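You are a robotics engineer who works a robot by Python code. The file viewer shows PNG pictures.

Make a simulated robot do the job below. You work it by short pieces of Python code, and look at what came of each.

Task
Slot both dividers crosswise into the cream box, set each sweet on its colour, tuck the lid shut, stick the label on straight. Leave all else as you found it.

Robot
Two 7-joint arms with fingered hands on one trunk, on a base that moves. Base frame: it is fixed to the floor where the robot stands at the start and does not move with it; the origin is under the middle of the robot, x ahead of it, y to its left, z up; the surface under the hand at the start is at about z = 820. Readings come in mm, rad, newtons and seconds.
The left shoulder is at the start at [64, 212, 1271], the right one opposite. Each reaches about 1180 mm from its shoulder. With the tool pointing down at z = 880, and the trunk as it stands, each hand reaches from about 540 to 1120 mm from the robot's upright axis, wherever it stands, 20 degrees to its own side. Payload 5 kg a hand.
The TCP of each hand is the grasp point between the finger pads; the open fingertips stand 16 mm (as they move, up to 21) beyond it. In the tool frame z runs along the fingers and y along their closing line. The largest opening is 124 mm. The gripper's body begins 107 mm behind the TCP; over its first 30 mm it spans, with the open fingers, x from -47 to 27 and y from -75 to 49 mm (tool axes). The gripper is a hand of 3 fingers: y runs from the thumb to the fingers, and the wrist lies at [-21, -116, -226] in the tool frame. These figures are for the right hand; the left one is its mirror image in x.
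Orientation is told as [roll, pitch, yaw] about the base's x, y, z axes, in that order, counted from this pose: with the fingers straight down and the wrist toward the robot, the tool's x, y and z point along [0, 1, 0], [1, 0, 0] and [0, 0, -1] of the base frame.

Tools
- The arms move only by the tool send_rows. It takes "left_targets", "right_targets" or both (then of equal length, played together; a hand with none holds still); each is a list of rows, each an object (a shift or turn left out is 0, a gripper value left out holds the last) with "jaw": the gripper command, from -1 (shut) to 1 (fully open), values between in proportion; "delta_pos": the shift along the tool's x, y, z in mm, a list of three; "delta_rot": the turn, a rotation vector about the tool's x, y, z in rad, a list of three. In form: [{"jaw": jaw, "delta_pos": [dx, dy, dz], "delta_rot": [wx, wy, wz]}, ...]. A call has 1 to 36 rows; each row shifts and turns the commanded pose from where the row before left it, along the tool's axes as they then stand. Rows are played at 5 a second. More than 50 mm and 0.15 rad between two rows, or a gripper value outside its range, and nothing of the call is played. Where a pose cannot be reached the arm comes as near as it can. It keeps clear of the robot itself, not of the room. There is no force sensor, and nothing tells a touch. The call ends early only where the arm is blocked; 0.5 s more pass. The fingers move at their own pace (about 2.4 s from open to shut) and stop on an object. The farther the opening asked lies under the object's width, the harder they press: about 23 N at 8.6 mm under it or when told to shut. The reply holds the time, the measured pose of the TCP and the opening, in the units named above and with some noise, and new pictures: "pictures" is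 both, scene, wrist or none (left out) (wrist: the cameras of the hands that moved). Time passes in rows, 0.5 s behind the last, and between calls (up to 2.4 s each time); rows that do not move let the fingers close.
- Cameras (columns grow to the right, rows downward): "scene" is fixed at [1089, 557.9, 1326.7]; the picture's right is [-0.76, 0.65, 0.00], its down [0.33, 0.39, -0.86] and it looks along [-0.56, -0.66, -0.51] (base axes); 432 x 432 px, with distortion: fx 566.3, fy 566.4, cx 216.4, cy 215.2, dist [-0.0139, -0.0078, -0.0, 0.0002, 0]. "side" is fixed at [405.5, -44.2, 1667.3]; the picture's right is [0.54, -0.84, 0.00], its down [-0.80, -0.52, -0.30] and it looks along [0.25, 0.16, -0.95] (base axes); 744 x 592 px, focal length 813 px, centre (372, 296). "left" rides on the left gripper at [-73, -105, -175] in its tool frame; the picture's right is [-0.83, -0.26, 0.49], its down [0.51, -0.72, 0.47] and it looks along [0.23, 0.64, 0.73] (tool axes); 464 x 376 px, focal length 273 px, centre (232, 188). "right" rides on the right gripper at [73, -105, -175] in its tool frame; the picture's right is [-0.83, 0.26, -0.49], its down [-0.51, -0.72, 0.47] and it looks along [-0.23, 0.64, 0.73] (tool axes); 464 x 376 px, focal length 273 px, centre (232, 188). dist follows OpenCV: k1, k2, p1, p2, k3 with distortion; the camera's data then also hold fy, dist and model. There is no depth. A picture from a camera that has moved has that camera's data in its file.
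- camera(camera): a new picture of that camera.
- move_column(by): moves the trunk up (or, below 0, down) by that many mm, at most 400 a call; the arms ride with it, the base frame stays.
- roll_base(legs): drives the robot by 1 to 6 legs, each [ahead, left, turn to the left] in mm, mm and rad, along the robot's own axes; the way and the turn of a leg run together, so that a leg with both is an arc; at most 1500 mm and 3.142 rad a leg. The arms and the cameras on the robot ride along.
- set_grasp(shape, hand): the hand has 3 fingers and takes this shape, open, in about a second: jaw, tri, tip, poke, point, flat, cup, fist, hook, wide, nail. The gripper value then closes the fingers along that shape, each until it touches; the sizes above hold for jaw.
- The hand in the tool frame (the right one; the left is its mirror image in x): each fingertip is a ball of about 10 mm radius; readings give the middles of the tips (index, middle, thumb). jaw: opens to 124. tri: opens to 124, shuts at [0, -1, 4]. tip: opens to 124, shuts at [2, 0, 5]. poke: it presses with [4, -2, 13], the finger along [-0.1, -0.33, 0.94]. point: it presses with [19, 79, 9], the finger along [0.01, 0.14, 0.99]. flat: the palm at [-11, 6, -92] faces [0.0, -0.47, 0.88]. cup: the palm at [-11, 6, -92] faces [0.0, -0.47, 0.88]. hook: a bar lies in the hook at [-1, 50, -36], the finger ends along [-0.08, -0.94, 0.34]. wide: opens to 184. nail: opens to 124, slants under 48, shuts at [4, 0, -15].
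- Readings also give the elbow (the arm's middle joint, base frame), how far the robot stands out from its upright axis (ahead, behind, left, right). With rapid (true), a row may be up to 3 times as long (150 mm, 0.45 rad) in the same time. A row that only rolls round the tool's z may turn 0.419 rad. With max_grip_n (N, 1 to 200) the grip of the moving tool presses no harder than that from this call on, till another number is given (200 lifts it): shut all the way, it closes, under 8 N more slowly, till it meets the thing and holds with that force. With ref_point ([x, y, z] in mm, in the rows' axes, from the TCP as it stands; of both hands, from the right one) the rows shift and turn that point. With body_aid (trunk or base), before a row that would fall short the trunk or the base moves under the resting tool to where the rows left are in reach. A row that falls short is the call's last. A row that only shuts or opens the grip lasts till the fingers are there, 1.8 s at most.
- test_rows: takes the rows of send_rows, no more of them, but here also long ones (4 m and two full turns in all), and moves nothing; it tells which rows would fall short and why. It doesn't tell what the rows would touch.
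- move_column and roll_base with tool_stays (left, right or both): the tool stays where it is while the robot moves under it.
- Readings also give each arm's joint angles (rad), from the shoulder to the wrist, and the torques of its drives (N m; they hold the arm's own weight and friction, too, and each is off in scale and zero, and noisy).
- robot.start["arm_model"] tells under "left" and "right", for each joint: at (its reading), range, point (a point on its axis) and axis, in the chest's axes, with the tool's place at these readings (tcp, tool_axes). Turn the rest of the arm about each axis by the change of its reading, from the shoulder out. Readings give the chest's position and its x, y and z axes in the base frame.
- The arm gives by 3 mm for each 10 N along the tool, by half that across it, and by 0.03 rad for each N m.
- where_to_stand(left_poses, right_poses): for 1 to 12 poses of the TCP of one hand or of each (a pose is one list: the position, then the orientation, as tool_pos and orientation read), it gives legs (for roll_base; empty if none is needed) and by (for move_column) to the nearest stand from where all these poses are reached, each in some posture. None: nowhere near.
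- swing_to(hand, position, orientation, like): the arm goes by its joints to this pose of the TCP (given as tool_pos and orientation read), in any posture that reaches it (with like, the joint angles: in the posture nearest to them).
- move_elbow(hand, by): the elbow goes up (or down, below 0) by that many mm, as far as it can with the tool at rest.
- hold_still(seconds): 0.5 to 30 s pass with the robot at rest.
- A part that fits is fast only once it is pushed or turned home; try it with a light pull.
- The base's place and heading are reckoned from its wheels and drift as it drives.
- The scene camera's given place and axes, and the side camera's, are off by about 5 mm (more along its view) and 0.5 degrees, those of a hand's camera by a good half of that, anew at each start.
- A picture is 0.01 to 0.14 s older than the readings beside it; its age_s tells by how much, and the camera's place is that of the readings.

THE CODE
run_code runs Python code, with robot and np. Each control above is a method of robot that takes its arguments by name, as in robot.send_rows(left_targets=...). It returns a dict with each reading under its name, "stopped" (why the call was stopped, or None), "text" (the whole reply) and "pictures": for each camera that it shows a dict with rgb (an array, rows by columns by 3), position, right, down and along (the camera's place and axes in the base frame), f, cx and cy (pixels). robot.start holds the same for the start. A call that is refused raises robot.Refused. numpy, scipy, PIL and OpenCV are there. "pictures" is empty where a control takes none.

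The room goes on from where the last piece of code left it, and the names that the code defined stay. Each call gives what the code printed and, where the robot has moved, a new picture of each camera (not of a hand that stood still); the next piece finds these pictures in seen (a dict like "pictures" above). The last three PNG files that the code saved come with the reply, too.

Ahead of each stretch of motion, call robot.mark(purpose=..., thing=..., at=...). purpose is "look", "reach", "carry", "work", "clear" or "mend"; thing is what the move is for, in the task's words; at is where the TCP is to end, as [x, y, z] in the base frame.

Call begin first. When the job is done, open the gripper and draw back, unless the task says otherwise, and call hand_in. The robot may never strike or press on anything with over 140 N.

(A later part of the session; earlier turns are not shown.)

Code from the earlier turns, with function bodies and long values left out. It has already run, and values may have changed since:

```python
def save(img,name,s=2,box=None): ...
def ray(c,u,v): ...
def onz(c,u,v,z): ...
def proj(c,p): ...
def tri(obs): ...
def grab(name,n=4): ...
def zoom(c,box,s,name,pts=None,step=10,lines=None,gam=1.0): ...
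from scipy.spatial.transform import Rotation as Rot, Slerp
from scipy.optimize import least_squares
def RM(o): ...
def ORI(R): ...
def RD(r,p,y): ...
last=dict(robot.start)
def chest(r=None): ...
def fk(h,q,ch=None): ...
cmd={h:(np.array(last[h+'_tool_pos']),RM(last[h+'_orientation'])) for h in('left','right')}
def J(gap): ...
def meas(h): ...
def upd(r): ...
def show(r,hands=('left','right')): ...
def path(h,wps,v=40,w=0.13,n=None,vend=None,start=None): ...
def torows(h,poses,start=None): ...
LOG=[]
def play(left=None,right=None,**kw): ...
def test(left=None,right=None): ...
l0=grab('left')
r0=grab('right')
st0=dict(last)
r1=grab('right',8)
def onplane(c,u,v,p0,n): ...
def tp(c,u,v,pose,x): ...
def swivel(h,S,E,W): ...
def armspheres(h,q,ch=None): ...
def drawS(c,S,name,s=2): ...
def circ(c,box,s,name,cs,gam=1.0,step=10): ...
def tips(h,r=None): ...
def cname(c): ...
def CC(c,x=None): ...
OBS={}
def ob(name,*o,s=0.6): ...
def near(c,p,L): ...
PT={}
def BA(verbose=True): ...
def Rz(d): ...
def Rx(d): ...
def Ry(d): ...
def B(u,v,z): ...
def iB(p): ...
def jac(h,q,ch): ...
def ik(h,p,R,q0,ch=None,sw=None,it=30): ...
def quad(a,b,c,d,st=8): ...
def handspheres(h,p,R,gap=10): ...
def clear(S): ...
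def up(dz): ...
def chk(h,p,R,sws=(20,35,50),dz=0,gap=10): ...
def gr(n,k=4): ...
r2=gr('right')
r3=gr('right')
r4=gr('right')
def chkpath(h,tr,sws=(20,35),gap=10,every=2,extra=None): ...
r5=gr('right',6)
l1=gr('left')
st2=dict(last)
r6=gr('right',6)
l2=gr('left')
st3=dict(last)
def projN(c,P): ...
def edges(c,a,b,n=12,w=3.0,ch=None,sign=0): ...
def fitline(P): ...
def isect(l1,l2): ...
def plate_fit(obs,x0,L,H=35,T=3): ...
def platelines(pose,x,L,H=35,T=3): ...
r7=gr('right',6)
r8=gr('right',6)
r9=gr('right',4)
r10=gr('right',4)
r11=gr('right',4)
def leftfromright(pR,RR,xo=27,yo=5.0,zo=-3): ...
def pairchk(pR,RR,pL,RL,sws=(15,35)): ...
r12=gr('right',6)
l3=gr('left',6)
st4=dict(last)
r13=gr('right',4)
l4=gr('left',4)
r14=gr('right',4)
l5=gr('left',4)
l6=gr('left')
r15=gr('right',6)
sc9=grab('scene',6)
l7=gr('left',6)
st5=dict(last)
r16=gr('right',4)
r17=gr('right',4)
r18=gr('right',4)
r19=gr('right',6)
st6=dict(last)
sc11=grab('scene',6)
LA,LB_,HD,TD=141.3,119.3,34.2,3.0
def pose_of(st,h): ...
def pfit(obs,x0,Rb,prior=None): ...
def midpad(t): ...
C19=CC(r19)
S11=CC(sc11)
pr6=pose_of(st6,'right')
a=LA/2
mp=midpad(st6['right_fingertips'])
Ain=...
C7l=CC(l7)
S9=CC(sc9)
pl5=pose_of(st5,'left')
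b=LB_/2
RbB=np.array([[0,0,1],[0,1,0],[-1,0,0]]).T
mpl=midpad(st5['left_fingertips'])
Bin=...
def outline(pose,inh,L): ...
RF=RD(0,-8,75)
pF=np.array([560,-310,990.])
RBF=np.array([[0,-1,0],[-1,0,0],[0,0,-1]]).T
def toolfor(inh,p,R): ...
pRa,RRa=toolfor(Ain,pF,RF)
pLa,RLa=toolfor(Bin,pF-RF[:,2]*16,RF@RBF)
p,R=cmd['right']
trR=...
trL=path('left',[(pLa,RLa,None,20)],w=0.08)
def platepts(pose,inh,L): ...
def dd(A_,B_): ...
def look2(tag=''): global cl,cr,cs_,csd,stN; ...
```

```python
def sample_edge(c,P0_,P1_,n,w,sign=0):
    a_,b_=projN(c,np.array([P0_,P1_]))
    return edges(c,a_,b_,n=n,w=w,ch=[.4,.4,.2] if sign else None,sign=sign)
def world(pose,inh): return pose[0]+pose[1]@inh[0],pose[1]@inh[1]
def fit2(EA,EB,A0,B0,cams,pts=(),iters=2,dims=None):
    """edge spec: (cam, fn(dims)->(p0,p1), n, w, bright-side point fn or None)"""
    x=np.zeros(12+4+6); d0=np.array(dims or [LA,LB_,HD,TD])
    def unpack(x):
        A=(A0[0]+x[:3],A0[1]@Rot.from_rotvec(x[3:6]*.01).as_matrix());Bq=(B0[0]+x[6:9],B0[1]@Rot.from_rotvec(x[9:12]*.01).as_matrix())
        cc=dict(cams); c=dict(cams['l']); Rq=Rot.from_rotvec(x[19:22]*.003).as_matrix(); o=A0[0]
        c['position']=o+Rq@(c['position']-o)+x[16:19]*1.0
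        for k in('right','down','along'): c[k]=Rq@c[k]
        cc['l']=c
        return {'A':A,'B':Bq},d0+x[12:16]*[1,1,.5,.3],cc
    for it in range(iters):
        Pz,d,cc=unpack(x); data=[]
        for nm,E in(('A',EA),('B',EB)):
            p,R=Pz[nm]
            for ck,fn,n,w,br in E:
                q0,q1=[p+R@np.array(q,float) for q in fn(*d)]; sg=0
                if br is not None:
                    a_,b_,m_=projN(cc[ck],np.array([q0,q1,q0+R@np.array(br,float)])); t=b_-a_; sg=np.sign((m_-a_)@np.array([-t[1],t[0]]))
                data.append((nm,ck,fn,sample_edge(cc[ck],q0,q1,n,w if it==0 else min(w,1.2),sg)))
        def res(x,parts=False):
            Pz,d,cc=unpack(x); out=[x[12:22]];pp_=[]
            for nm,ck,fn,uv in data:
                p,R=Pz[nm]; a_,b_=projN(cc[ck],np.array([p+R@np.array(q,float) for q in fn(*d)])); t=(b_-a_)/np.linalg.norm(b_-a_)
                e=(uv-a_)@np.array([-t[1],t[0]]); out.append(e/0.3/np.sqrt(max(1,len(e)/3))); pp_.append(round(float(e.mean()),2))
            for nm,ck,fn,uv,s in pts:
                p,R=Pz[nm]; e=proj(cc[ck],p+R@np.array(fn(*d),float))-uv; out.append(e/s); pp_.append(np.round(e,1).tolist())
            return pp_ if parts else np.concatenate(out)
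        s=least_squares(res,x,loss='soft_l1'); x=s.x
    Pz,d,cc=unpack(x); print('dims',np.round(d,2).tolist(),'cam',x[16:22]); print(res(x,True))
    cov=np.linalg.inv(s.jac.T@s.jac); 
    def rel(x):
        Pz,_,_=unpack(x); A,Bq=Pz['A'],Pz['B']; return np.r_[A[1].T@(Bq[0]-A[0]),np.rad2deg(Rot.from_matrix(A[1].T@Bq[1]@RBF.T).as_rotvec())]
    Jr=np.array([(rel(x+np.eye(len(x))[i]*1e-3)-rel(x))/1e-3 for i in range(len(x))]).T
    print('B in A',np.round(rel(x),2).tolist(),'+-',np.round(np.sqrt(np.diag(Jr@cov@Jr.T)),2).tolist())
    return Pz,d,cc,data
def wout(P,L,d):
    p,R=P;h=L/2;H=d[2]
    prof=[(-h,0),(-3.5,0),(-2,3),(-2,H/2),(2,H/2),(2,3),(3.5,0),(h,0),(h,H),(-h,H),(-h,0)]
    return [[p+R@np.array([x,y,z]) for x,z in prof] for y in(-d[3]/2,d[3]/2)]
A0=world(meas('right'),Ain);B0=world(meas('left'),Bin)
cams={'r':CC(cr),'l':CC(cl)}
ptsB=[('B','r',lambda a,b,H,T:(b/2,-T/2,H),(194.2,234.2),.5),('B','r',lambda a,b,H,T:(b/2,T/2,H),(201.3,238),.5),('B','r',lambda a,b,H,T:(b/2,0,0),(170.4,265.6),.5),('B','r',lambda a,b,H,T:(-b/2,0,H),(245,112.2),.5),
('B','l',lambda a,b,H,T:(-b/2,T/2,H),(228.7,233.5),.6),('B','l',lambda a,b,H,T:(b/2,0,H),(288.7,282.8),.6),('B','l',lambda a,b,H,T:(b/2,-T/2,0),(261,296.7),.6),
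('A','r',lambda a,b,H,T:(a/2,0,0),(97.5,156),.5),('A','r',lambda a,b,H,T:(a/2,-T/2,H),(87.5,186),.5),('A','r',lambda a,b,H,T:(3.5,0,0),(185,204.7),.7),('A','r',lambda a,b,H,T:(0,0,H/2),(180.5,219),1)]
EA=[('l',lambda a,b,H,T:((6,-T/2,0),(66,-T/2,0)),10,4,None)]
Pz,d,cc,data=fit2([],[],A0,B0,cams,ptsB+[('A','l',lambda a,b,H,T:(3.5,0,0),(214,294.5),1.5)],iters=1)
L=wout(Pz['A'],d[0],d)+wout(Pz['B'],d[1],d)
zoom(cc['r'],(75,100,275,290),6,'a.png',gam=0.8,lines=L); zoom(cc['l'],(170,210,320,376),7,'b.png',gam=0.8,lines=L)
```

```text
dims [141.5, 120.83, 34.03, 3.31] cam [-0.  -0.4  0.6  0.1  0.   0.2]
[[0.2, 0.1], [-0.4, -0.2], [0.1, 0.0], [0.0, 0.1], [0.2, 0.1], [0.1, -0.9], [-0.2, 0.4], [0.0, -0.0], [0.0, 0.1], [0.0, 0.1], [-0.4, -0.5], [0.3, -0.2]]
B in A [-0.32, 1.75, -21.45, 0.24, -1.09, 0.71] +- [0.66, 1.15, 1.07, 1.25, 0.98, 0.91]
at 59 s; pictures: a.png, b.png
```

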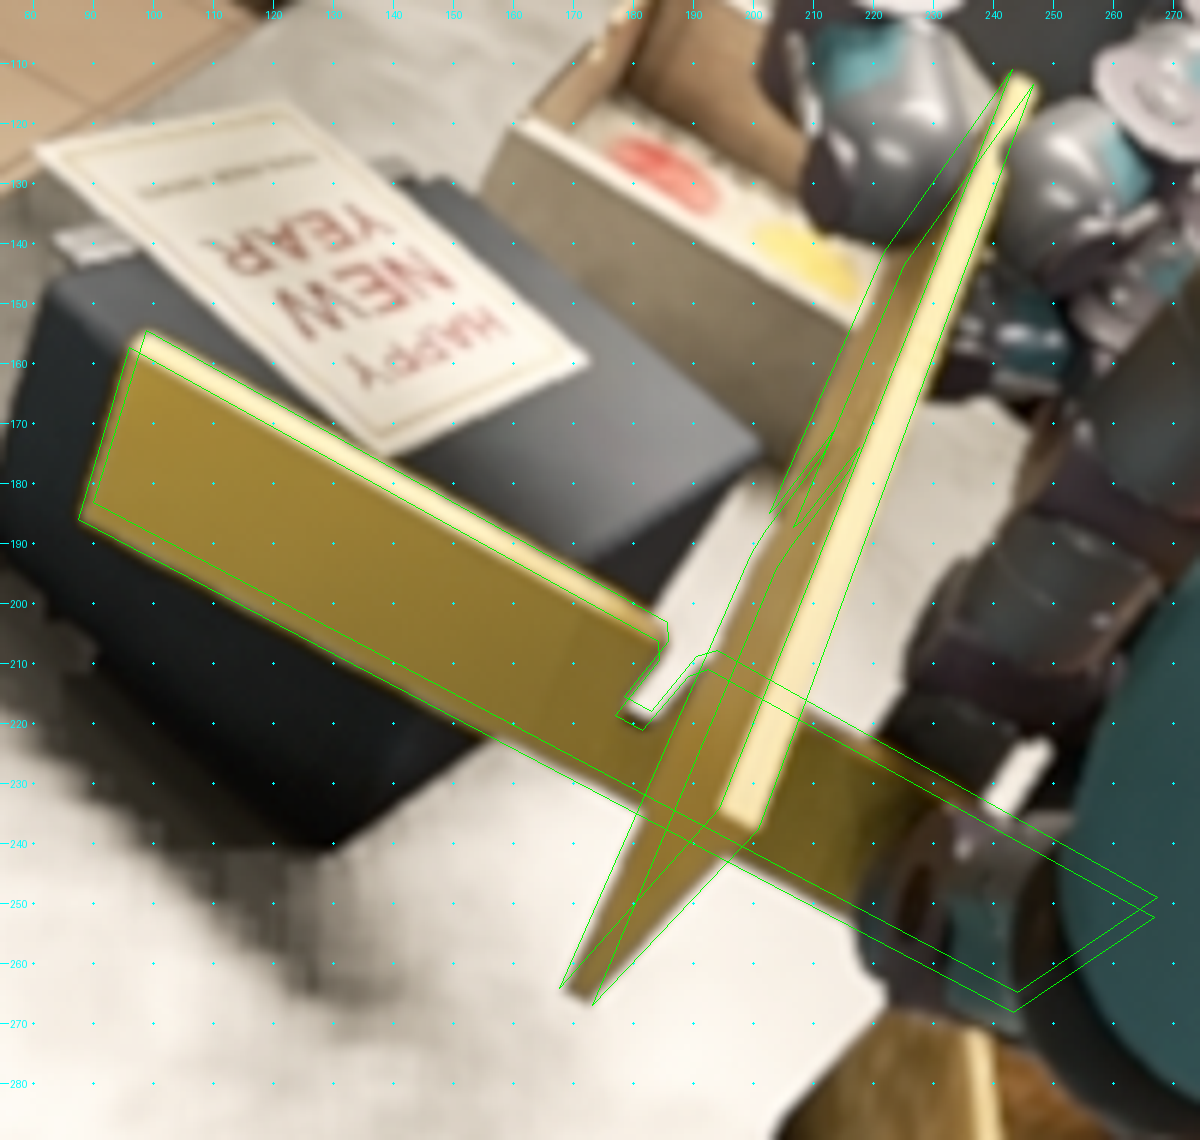

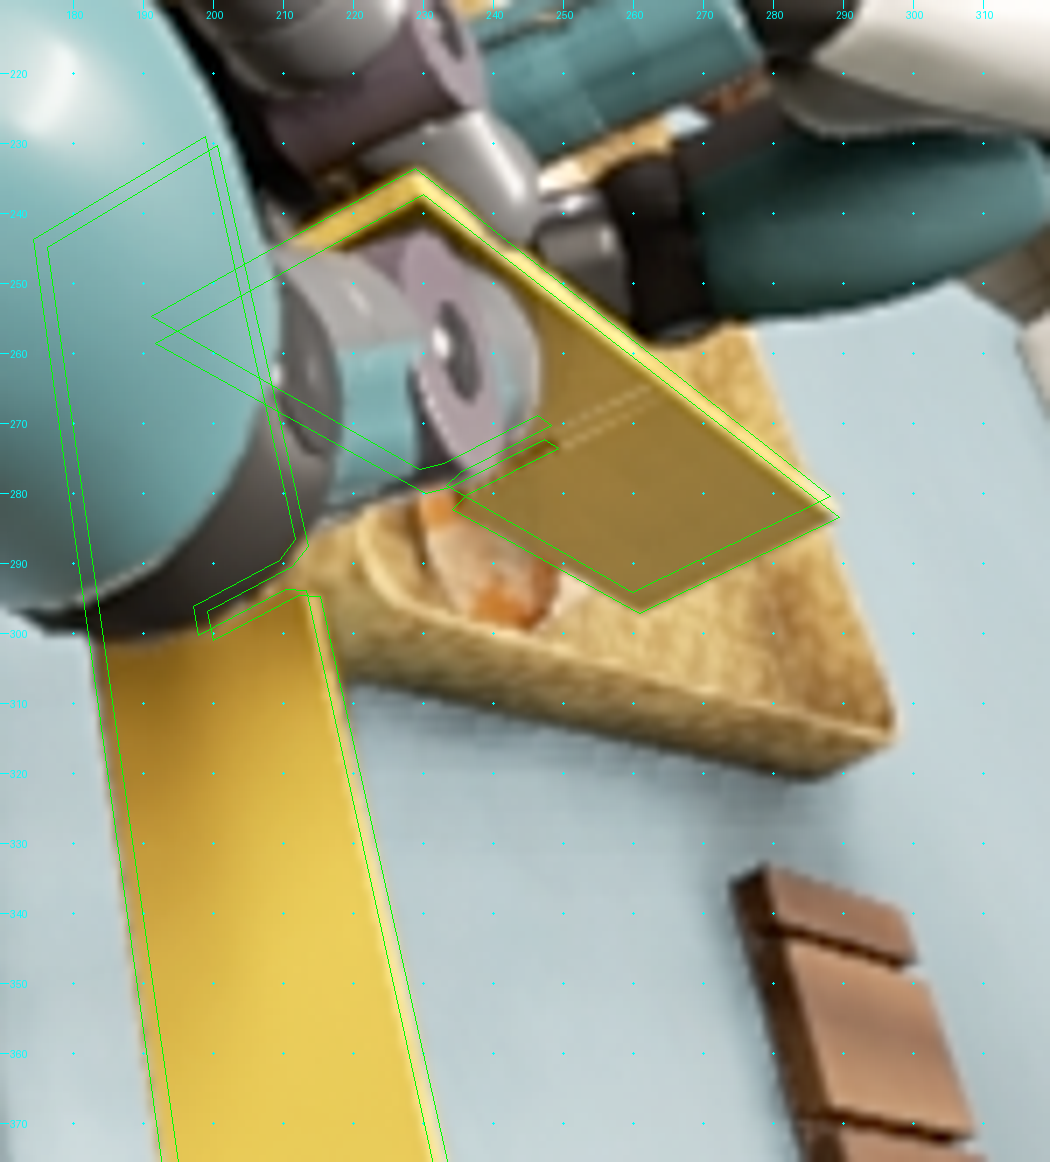

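```python
EA=[('r',lambda a,b,H,T:((a/2-3,T/2,0),(40,T/2,0)),8,1.5,(0,-1,0)),
('r',lambda a,b,H,T:((30,T/2,0),(7,T/2,0)),6,1.5,(0,-1,0)),
('r',lambda a,b,H,T:((a/2-3,-T/2,0),(7,-T/2,0)),12,1.5,(0,1,0)),
('r',lambda a,b,H,T:((a/2-3,-T/2,H),(22,-T/2,H)),10,1.5,(0,0,-1)),
('r',lambda a,b,H,T:((12,-T/2,H),(0,-T/2,H)),4,1.5,(0,0,1)),
('r',lambda a,b,H,T:((-22,-T/2,H),(-36,-T/2,H)),4,1.5,(0,0,1)),
('r',lambda a,b,H,T:((a/2,-T/2,5),(a/2,-T/2,H-4)),6,1.5,(-1,0,0)),
('l',lambda a,b,H,T:((14,-T/2,0),(52,-T/2,0)),10,1.5,None),
('l',lambda a,b,H,T:((8,T/2,H),(52,T/2,H)),10,1.5,None)]
EB=[('r',lambda a,b,H,T:((b/2-2,-T/2,H),(-25,-T/2,H)),14,1.5,(0,1,0)),
('r',lambda a,b,H,T:((b/2-2,T/2,H),(-30,T/2,H)),14,1.5,None),
('r',lambda a,b,H,T:((b/2-2,-T/2,0),(44,-T/2,0)),5,1.5,(0,-1,0)),
('r',lambda a,b,H,T:((20,-T/2,0),(7,-T/2,0)),4,1.5,(0,-1,0)),
('r',lambda a,b,H,T:((b/2,T/2,3),(b/2,T/2,H-12)),6,1.5,(0,1,0)),
('l',lambda a,b,H,T:((-28,-T/2,H),(b/2-6,-T/2,H)),12,1.2,(0,1,0)),
('l',lambda a,b,H,T:((b/2,-T/2,3),(b/2,-T/2,H-4)),8,1.5,None),
('l',lambda a,b,H,T:((10,-T/2,0),(b/2-5,-T/2,0)),8,1.5,None),
('l',lambda a,b,H,T:((-b/2,-T/2,H-2),(-b/2,-T/2,H-11)),4,1.2,(0,1,0))]
pts2=ptsB+[('A','l',lambda a,b,H,T:(3.5,0,0),(214,294.5),1.0),('B','l',lambda a,b,H,T:(0,-T/2,H),(262,265.4),.5)]
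Pz,d,cc,data=fit2(EA,EB,Pz['A'],Pz['B'],cams,pts2,iters=2,dims=[141.3,120,34.2,3.0])
def inhand(h,P): p,R=meas(h); return R.T@(P[0]-p),R.T@P[1]
Ain=inhand('right',Pz['A']);Bin=inhand('left',Pz['B'])
print(Ain[0],np.rad2deg(Rot.from_matrix(Ain[1]).as_rotvec()),Bin[0],np.rad2deg(Rot.from_matrix(RbB.T@Bin[1]).as_rotvec()))
```

```text
dims [141.59, 120.45, 33.99, 3.2] cam [ 0.3 -0.2  1.   0.4  0.3 -0. ]
[-0.38, -0.07, 0.38, 0.37, -0.2, -0.07, 0.0, -0.04, 0.07, -0.03, 0.17, 0.27, 0.04, -0.65, 0.04, 0.02, -0.03, -0.04, [0.1, -0.5], [-0.7, -0.9], [0.7, -0.2], [0.5, 0.4], [0.1, 0.5], [-0.1, -0.4], [-0.5, 0.5], [-0.2, 0.2], [0.0, 0.1], [0.1, -0.0], [-0.2, -0.8], [-0.1, 0.2], [2.7, -0.6]]
B in A [-0.86, 1.58, -21.59, 0.42, -1.74, 1.3] +- [0.41, 0.42, 0.35, 0.45, 0.37, 0.28]
[46.6  4.3 -6.4] [ 6.7 -0.4 -0.5] [23.1 -5.9 46.7] [ 0.8  0.7 -3.9]
at 59 s; pictures: none, as the robot has not moved
```

```python
def goB(dz,dx=0,dy=0,v=6,rot=True,keep=1.0):
    pA,RA_=world(meas('right'),Ain); pt,Rt=toolfor(Bin,pA+RA_@np.array([dx,dy,dz]),RA_@RBF)
    pm,Rm=meas('left'); pc,Rc=cmd['left']
    print('shift in F',RA_.T@(pt-pm),'turn',np.rad2deg(Rot.from_matrix(Rm.T@Rt).as_rotvec()),'cmd-meas in F',RA_.T@(pc-pm))
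    return path('left',[(pt+keep*(pc-pm),(Rt@Rm.T@Rc) if rot else Rc,None,v)])
def relnow():
    A,Bq=world(meas('right'),Ain),world(meas('left'),Bin); print('B in A by readings',A[1].T@(Bq[0]-A[0]),np.rad2deg(Rot.from_matrix(A[1].T@Bq[1]@RBF.T).as_rotvec()))
tr=goB(-4)
robot.mark(purpose='work',thing='slot the short divider onto the long one',at=tr[-1][0].tolist())
r=play(left=tr); relnow()
L=look2()
zoom(CC(cr),(150,110,260,290),6,'a.png',gam=0.8); zoom(CC(cr),(150,110,260,290),6,'b.png',gam=0.8,lines=L)
zoom(CC(cl),(180,225,310,376),8,'c.png',gam=0.8,lines=L)
```

```text
shift in F [ 1.3 -1.7 17.3] turn [-1.3  0.5 -1.7] cmd-meas in F [-0.1 -1.5  1.4]
t 60.3 stopped None
left [570.9, -268.1, 1022.7] [-81.1   1.5 -10.4] gap 0.1 err [ 0.2 -0.4  2.3] elbow [299.3, 372.6, 1037.0] q [0.799, 0.407, -1.203, 1.752, 0.506, -0.216, 1.766] tips [[-8.6, 7.5, 4.4], [14.4, 9.0, 4.7], [0.2, -11.3, 2.3]]
B in A by readings [ 0.3 -1.8 -3. ] [-0.1 -0.4  0.2]
at 60 s; pictures: scene, left, side, a.png, b.png, c.png
```

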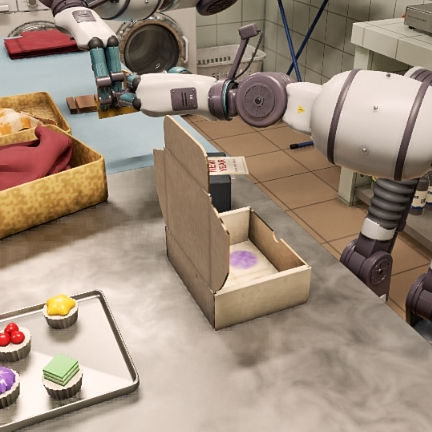

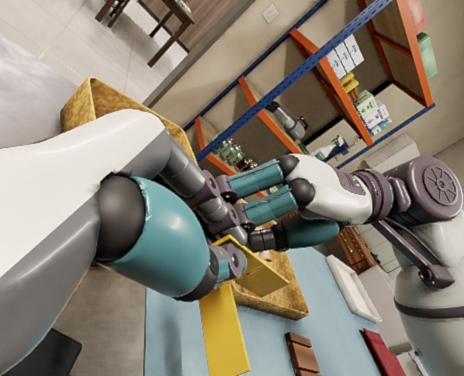

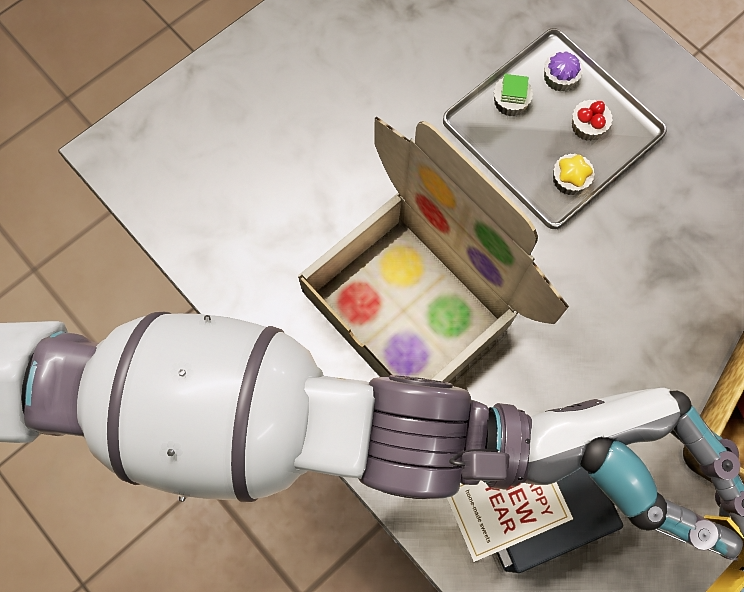

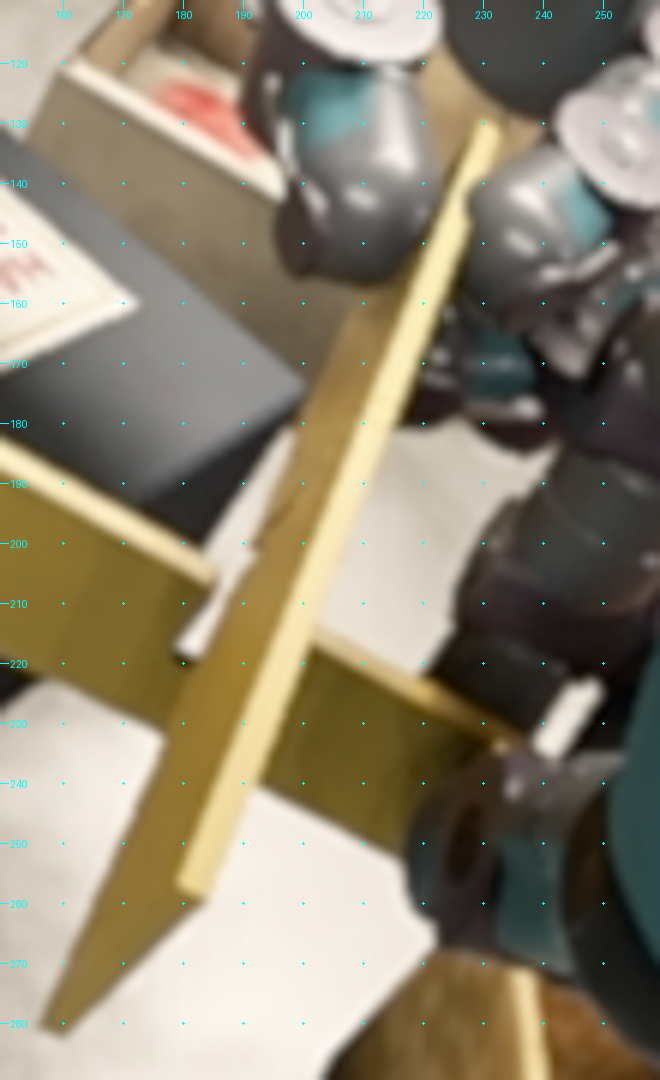

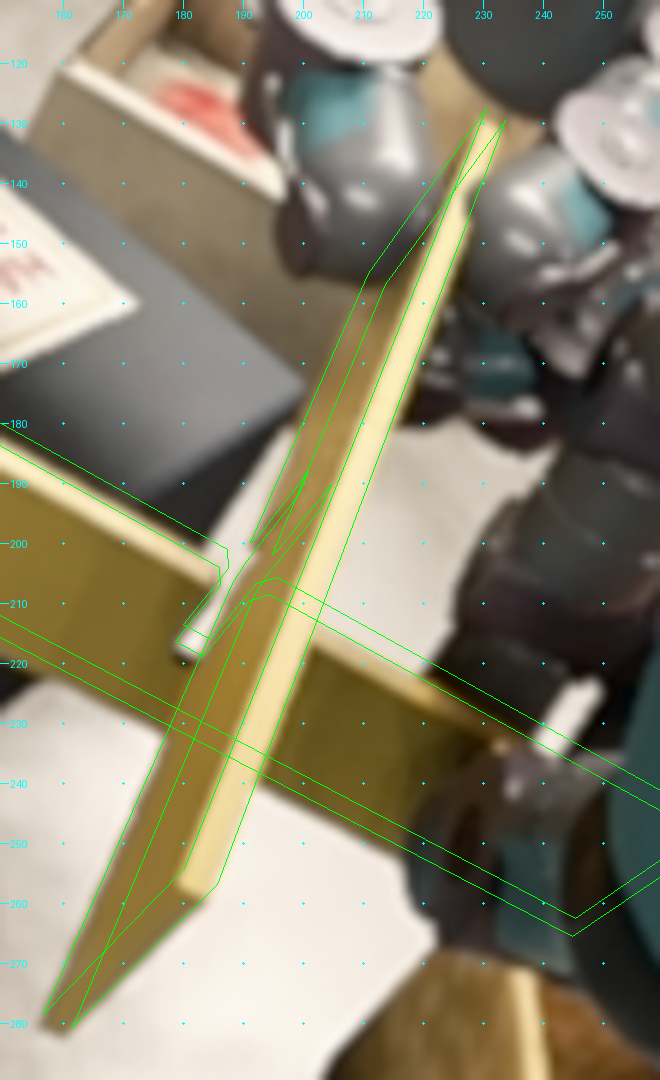

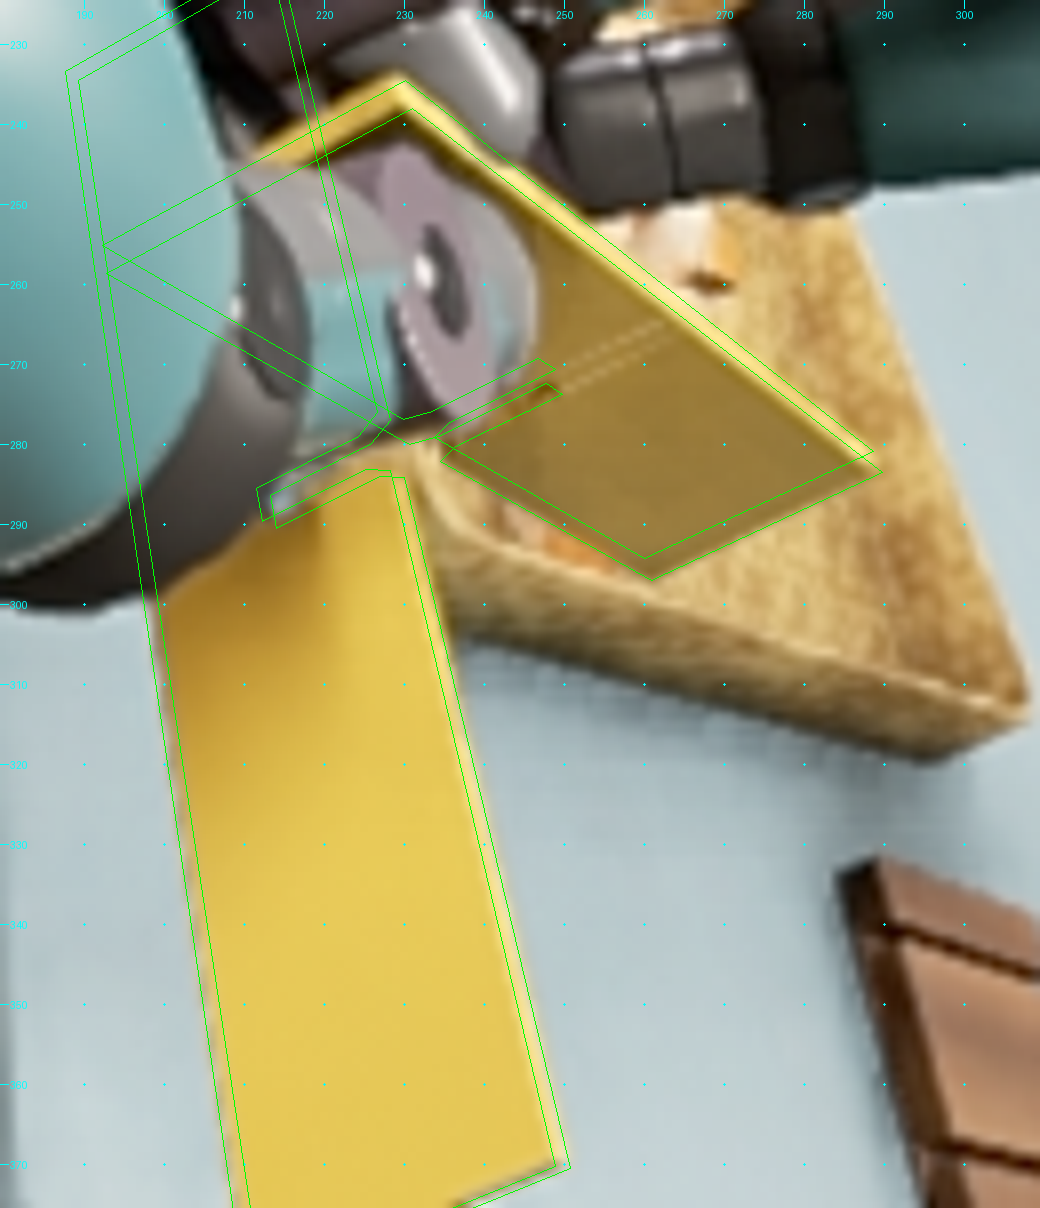

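```python
def ext(c,pose):
    p,R=pose; Rc=np.array([c['right'],c['down'],c['along']]).T; return R.T@(c['position']-p),R.T@Rc
E0={'right':ext(r0,pose_of(st0,'right')),'left':ext(l0,pose_of(st0,'left'))}
for h,lst in(('right',[(r0,st0),(r5,st2),(r6,st3),(r12,st4),(r19,st6),(cr,stN)]),('left',[(l0,st0),(l1,st2),(l3,st4),(l7,st5),(cl,stN)])):
    Es=[ext(c,pose_of(s,h)) for c,s in lst]
    for e in Es: print(h,e[0],np.round(np.rad2deg(Rot.from_matrix(E0[h][1].T@e[1]).as_rotvec()),2).tolist())
print(LOG[-2]['right_tool_pos'],LOG[-2]['right_orientation'],last['right_tool_pos'],last['right_orientation'])
rr=robot.camera(camera='right'); print(rr.keys())
```

```text
right [  70.4 -106.1 -174.9] [0.0, -0.0, 0.0]
right [  73.2 -105.7 -173.5] [0.22, 0.06, 0.13]
right [  73.9 -107.3 -174. ] [0.27, 0.14, 0.08]
right [  71.4 -106.  -176.7] [0.22, 0.11, -0.01]
right [  69.9 -104.1 -173.8] [0.24, 0.04, 0.04]
right [  73.  -107.9 -175.1] [0.38, 0.12, 0.07]
left [ -72.6 -103.9 -175.5] [0.0, 0.0, 0.0]
left [ -74.5 -105.3 -174.4] [0.13, -0.19, -0.24]
left [ -71.6 -104.6 -173.8] [0.2, 0.08, -0.06]
left [ -70.6 -104.3 -174.7] [0.13, -0.11, -0.08]
left [ -72.2 -104.4 -174. ] [0.12, -0.14, -0.12]
[601.0, -320.5, 979.3] [0.039, -0.279, 1.307] [601.6, -320.5, 981.0] [0.04, -0.281, 1.307]
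dict_keys(['stopped', 'text', 'taken', 'pictures'])
at 60 s; pictures: none, as the robot has not moved
```

```python
ALL=[st0,st2]+LOG
EXT={}
handpics={'right':[r0,r1,r2,r3,r4,r5,r6,r7,r8,r9,r10,r11,r12,r13,r14,r15,r16,r17,r18,r19,cr],'left':[l0,l1,l2,l3,l4,l5,l6,l7,cl]}
def match(c,h):
    n=np.array([73 if h=='right' else -73,-105,-175.])
    return min(ALL,key=lambda s:np.linalg.norm(ext(c,pose_of(s,h))[0]-n))
for h,L_ in handpics.items():
    Es=[ext(c,pose_of(match(c,h),h)) for c in L_]
    EXT[h]=(np.array([73 if h=='right' else -73,-105,-175.]),Rot.from_matrix([e[1] for e in Es]).mean().as_matrix()); print(np.mean([e[0] for e in Es],0),np.std([e[0] for e in Es],0))
def tie(c,h,st):
    p,R=pose_of(st,h); Rc=R@EXT[h][1]; c.update(position=p+R@EXT[h][0],right=Rc[:,0],down=Rc[:,1],along=Rc[:,2],name=h); return c
fixed={id(r0):st0,id(l0):st0,id(r5):st2,id(l1):st2,id(r6):st3,id(l2):st3,id(r12):st4,id(l3):st4,id(l7):st5,id(r19):st6,id(cr):stN,id(cl):stN}
for h,L_ in handpics.items():
    for c in L_: tie(c,h,fixed.get(id(c)) or match(c,h))
def gr(n,k=4): return tie(grab(n,k),n,last)
OBS.pop('A s1');OBS.pop('A s2');OBS.pop('blk m2');OBS.pop('blk m3')
BA(False)
for k in['LF top','RF top','LB top','RB top','purple spot','red spot','cross','notchL','notchR','label c1','label c2','g0','lid L','lid R']: print(k,iB(PT[k]))
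print(PT['f1'],PT['blk far L'],PT['A L'])
```

```text
[  72.1 -105.3 -174.8] [0.9 1.3 1. ]
[ -72.7 -104.4 -174.7] [0.6 0.5 0.5]
scene [ 2.3 -2.2  5.1] [-0.15, -0.41, 0.11]
side [-2.3 -2.1 -3.2] [0.14, 0.39, 0.19]
left [ 2.9 -3.1  1. ] [-0.22, 0.06, 0.28]
right [-1.8  1.3  2.5] [-0.16, 0.08, 0.05]
rms 0.5155112389430676
  big ('blk near L', 'right', array([ 1.2, -0.3]), 0.6)
  big ('A L', 'right', array([-0.9,  1.4]), 0.5)
LF top [-69.3  89.8 878.8]
RF top [-70.5 -88.3 879.1]
LB top [ 70.5  88.9 878.8]
RB top [ 71.2 -88.7 878.2]
purple spot [-30.8 -36.5 821.3]
red spot [-31.8  38.8 825.5]
cross [ -3.1  -1.7 830.3]
notchL [-68.1  11.8 877.8]
notchR [-68.3 -10.1 878.7]
label c1 [-106.3 -165.8  893.6]
label c2 [-130.5 -231.   893.9]
g0 [269.8 125.7 857.3]
lid L [  69.    77.3 1013.4]
lid R [  70.5  -76.2 1010.5]
[ 544.5 -463.4  819.8] [ 501.9 -705.   833.6] [ 496.2 -673.4  854.3]
at 60 s; pictures: none, as the robot has not moved
```

```python
cams={'r':CC(cr),'l':CC(cl)}
ptsC=[('B','r',lambda a,b,H,T:(b/2,-T/2,H),(178.7,256.7),.5),('B','r',lambda a,b,H,T:(b/2,T/2,H),(183.7,259.7),.7),('B','r',lambda a,b,H,T:(b/2,0,0),(157.8,281.6),.5),('B','r',lambda a,b,H,T:(-b/2,0,H),(231.3,129.5),.5),
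('B','l',lambda a,b,H,T:(-b/2,T/2,H),(228.7,233.5),.6),('B','l',lambda a,b,H,T:(b/2,0,H),(288.7,282.8),.6),('B','l',lambda a,b,H,T:(b/2,-T/2,0),(261,296.7),.6),
('A','r',lambda a,b,H,T:(a/2,0,0),(97.5,156),.5),('A','r',lambda a,b,H,T:(a/2,-T/2,H),(87.5,186),.5),('A','r',lambda a,b,H,T:(3.5,0,0),(185,204.7),.7),('A','r',lambda a,b,H,T:(0,0,H/2),(180.5,219),1),
('A','l',lambda a,b,H,T:(a/2,0,0),(249.8,369.3),.7),('B','l',lambda a,b,H,T:(0,-T/2,H/2),(248.3,272.4),.6)]
Pz,d,cc,data=fit2([],[],world(meas('right'),Ain),world(meas('left'),Bin),cams,ptsC,iters=1,dims=[141.5,120,34.1,3.1])
EA2=EA[:4]+EA[5:7]+[('l',lambda a,b,H,T:((25,-T/2,0),(66,-T/2,0)),10,1.2,None),('l',lambda a,b,H,T:((10,T/2,H),(62,T/2,H)),10,1.5,None),('l',lambda a,b,H,T:((a/2,T/2,2),(a/2,T/2,9)),4,1.5,(-1,0,0))]
EB2=[EB[0],EB[1],('r',lambda a,b,H,T:((b/2-2,-T/2,0),(30,-T/2,0)),8,1.5,(0,-1,0))]+EB[4:]
Pz,d,cc,data=fit2(EA2,EB2,Pz['A'],Pz['B'],cams,ptsC,iters=2,dims=[141.5,120,34.1,3.1])
Ain=inhand('right',Pz['A']);Bin=inhand('left',Pz['B'])
print(Ain[0],np.rad2deg(Rot.from_matrix(Ain[1]).as_rotvec()),Bin[0],np.rad2deg(Rot.from_matrix(RbB.T@Bin[1]).as_rotvec()))
L=wout(Pz['A'],d[0],d)+wout(Pz['B'],d[1],d)
zoom(cc['r'],(165,180,215,235),18,'a.png',gam=0.8,lines=L,step=5);zoom(cc['r'],(165,180,215,235),18,'b.png',gam=0.8,step=5)
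```

```text
dims [141.06, 120.21, 33.75, 3.0] cam [ 1.1  0.2 -1.6 -0.  -0.1  0.2]
[[-0.2, -0.0], [0.3, -0.3], [-0.1, 0.2], [0.3, -0.0], [0.1, 0.2], [-0.0, -0.6], [-0.1, 0.1], [-0.2, -0.1], [-0.0, 0.0], [0.3, 0.3], [-0.0, -0.3], [-0.2, -0.2], [-0.1, 0.1]]
B in A [0.22, -0.06, -2.85, -0.22, -0.12, -0.28] +- [0.56, 1.12, 1.14, 1.21, 1.04, 0.95]
dims [141.15, 119.7, 34.08, 3.18] cam [ 1.5  0.2 -1.3  0.3  0.1 -0.2]
[-0.31, -0.12, 0.4, 0.3, -0.19, -0.04, 0.2, 0.09, -0.1, 0.02, 0.16, 0.26, -0.43, 0.08, -0.01, -0.06, -0.06, [0.1, -0.6], [1.0, -0.7], [0.4, -0.0], [0.7, 0.1], [0.3, 0.5], [-0.0, -0.4], [-0.5, 0.4], [-0.3, 0.1], [0.1, 0.2], [0.4, 0.1], [0.0, -0.6], [-0.7, 0.7], [-0.2, 0.5]]
B in A [-0.09, -0.47, -3.05, 0.38, -0.29, 0.17] +- [0.41, 0.34, 0.37, 0.44, 0.38, 0.27]
[44.9  3.5 -5.1] [ 6.4 -0.8 -0.1] [24.4 -3.8 46.2] [ 1.   0.5 -4.3]
at 60 s; pictures: a.png, b.png
```

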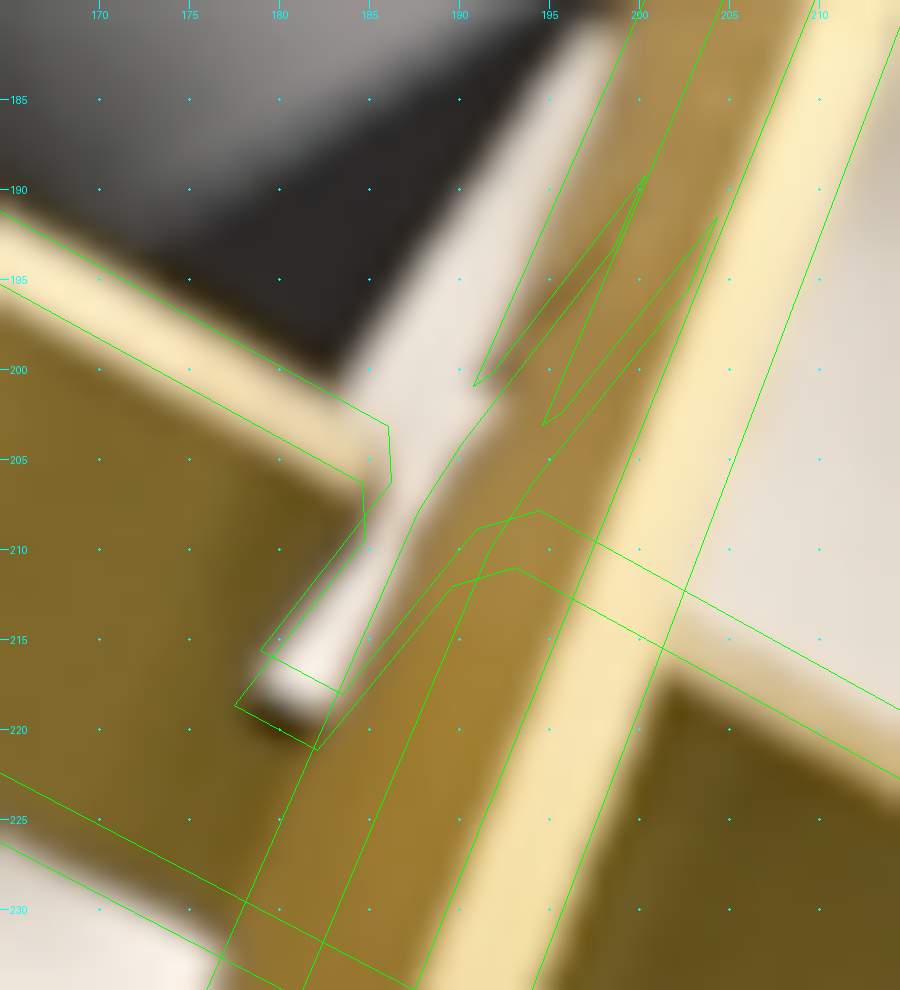

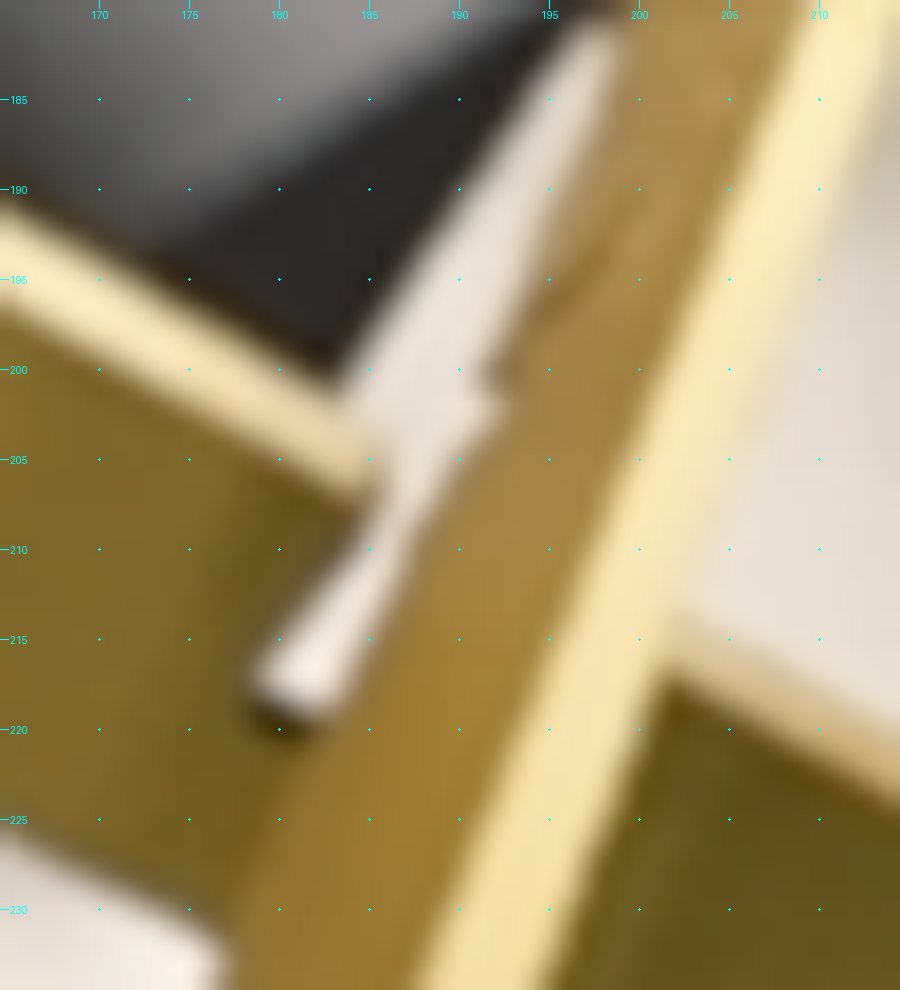

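```python
p,R=cmd['left']; RA_=Pz['A'][1]
tr=path('left',[(p+RA_@np.array([0,0.4,16]),None,None,4)])
robot.mark(purpose='work',thing='slot the short divider onto the long one',at=tr[-1][0].tolist())
r=play(left=tr); relnow()
L=look2()
zoom(CC(cr),(75,120,260,320),6,'a.png',gam=0.8,lines=L)
zoom(CC(cl),(180,225,310,376),8,'b.png',gam=0.8,lines=L)
```

```text
t 61.9 stopped None
left [571.6, -265.7, 1006.6] [-81.1   1.5 -10.4] gap 0.1 err [ 0.5 -1.1  1.9] elbow [293.6, 370.8, 1031.7] q [0.792, 0.41, -1.213, 1.731, 0.51, -0.187, 1.756] tips [[-8.6, 7.5, 4.4], [14.4, 9.0, 4.7], [0.2, -11.3, 2.3]]
B in A by readings [-0.6 -0.7 13.2] [ 0.4 -0.3  0.2]
at 62 s; pictures: scene, left, side, a.png, b.png
```

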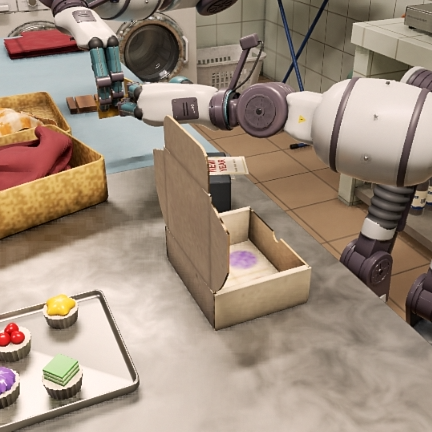

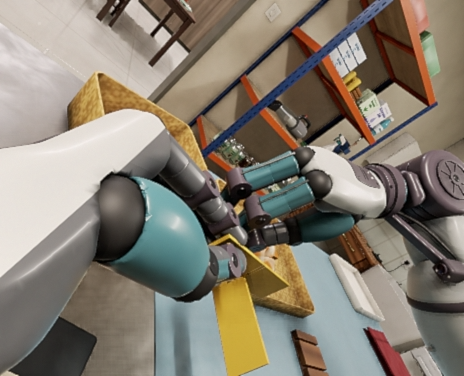

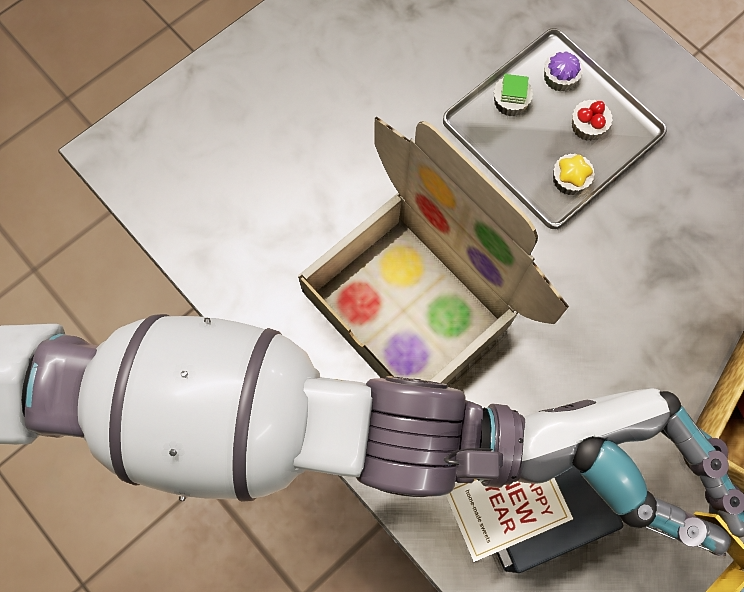

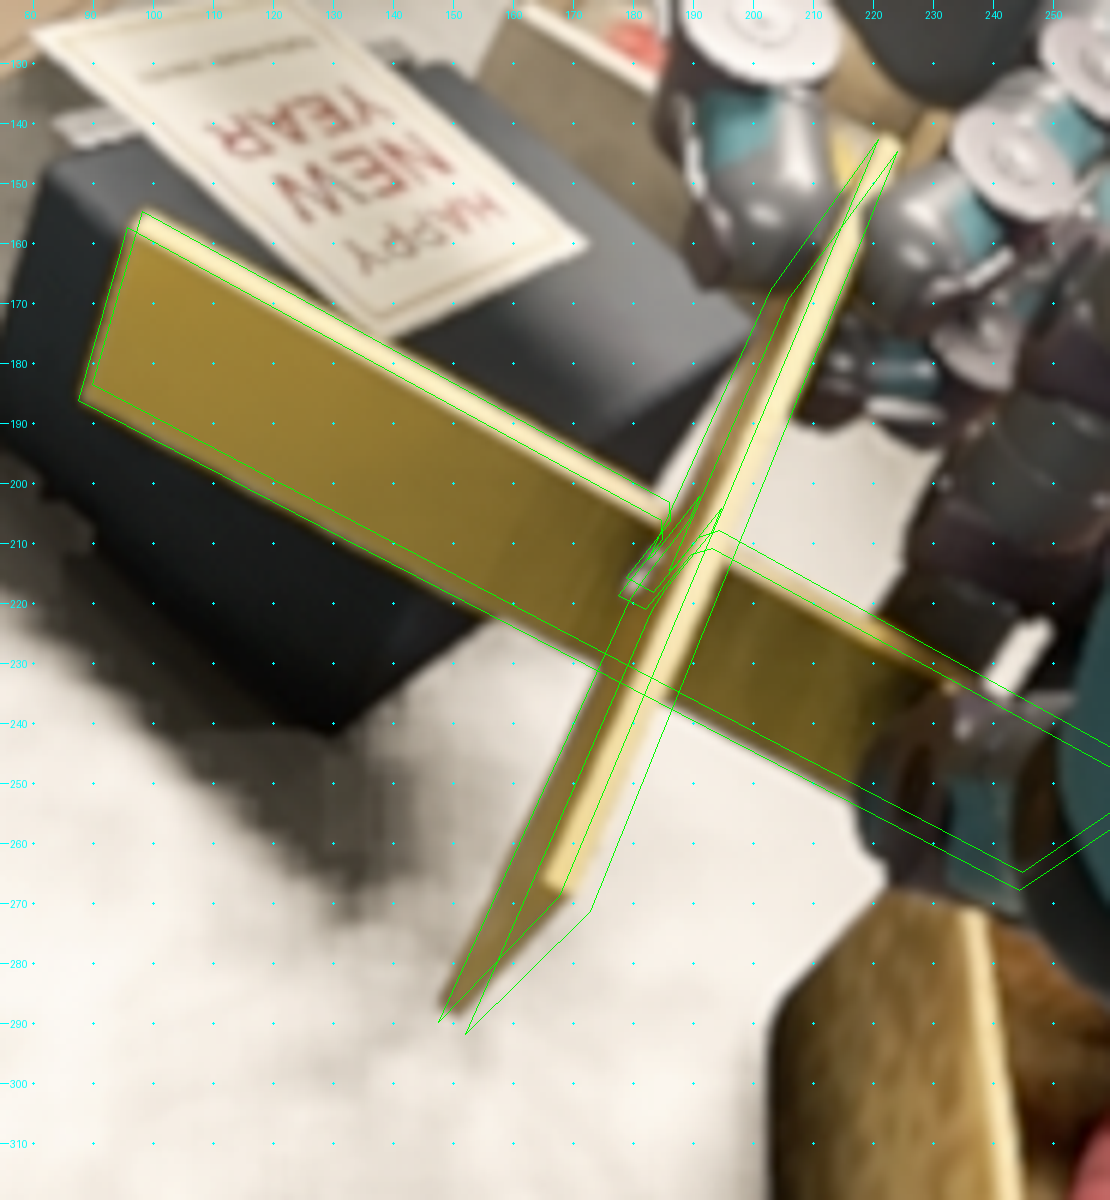

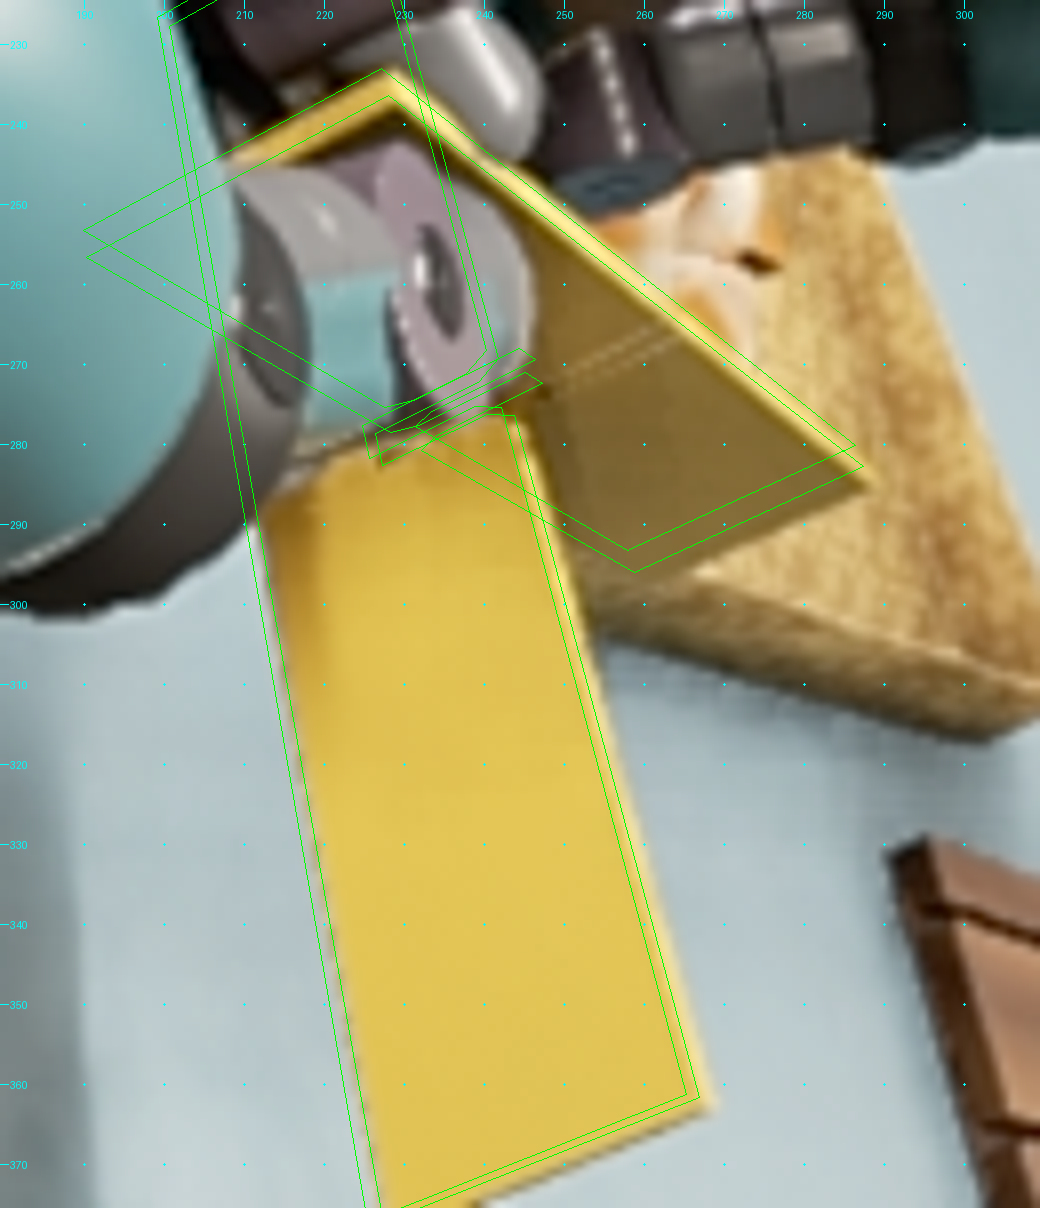

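```python
p,R=cmd['left']
tr=path('left',[(p+RA_@np.array([0.8,0.6,5]),None,None,3),(p+RA_@np.array([0.8,0.8,20]),None,None,4)])
robot.mark(purpose='work',thing='slot the short divider onto the long one',at=tr[-1][0].tolist())
r=play(left=tr); relnow()
L=look2()
zoom(CC(cr),(75,120,260,320),6,'a.png',gam=0.8)
zoom(CC(cl),(180,225,320,376),8,'b.png',gam=0.8)
```

```text
t 64.0 stopped None
left [570.6, -260.5, 988.3] [-81.1   1.5 -10.4] gap 0.1 err [-0.3 -0.3  3.1] elbow [290.8, 372.3, 1027.9] q [0.778, 0.414, -1.225, 1.703, 0.51, -0.148, 1.744] tips [[-8.6, 7.5, 4.4], [15.1, 8.7, 4.3], [0.2, -11.3, 2.3]]
B in A by readings [ 1.2  0.9 31.9] [ 0.4 -0.3  0.2]
at 64 s; pictures: scene, left, side, a.png, b.png
```

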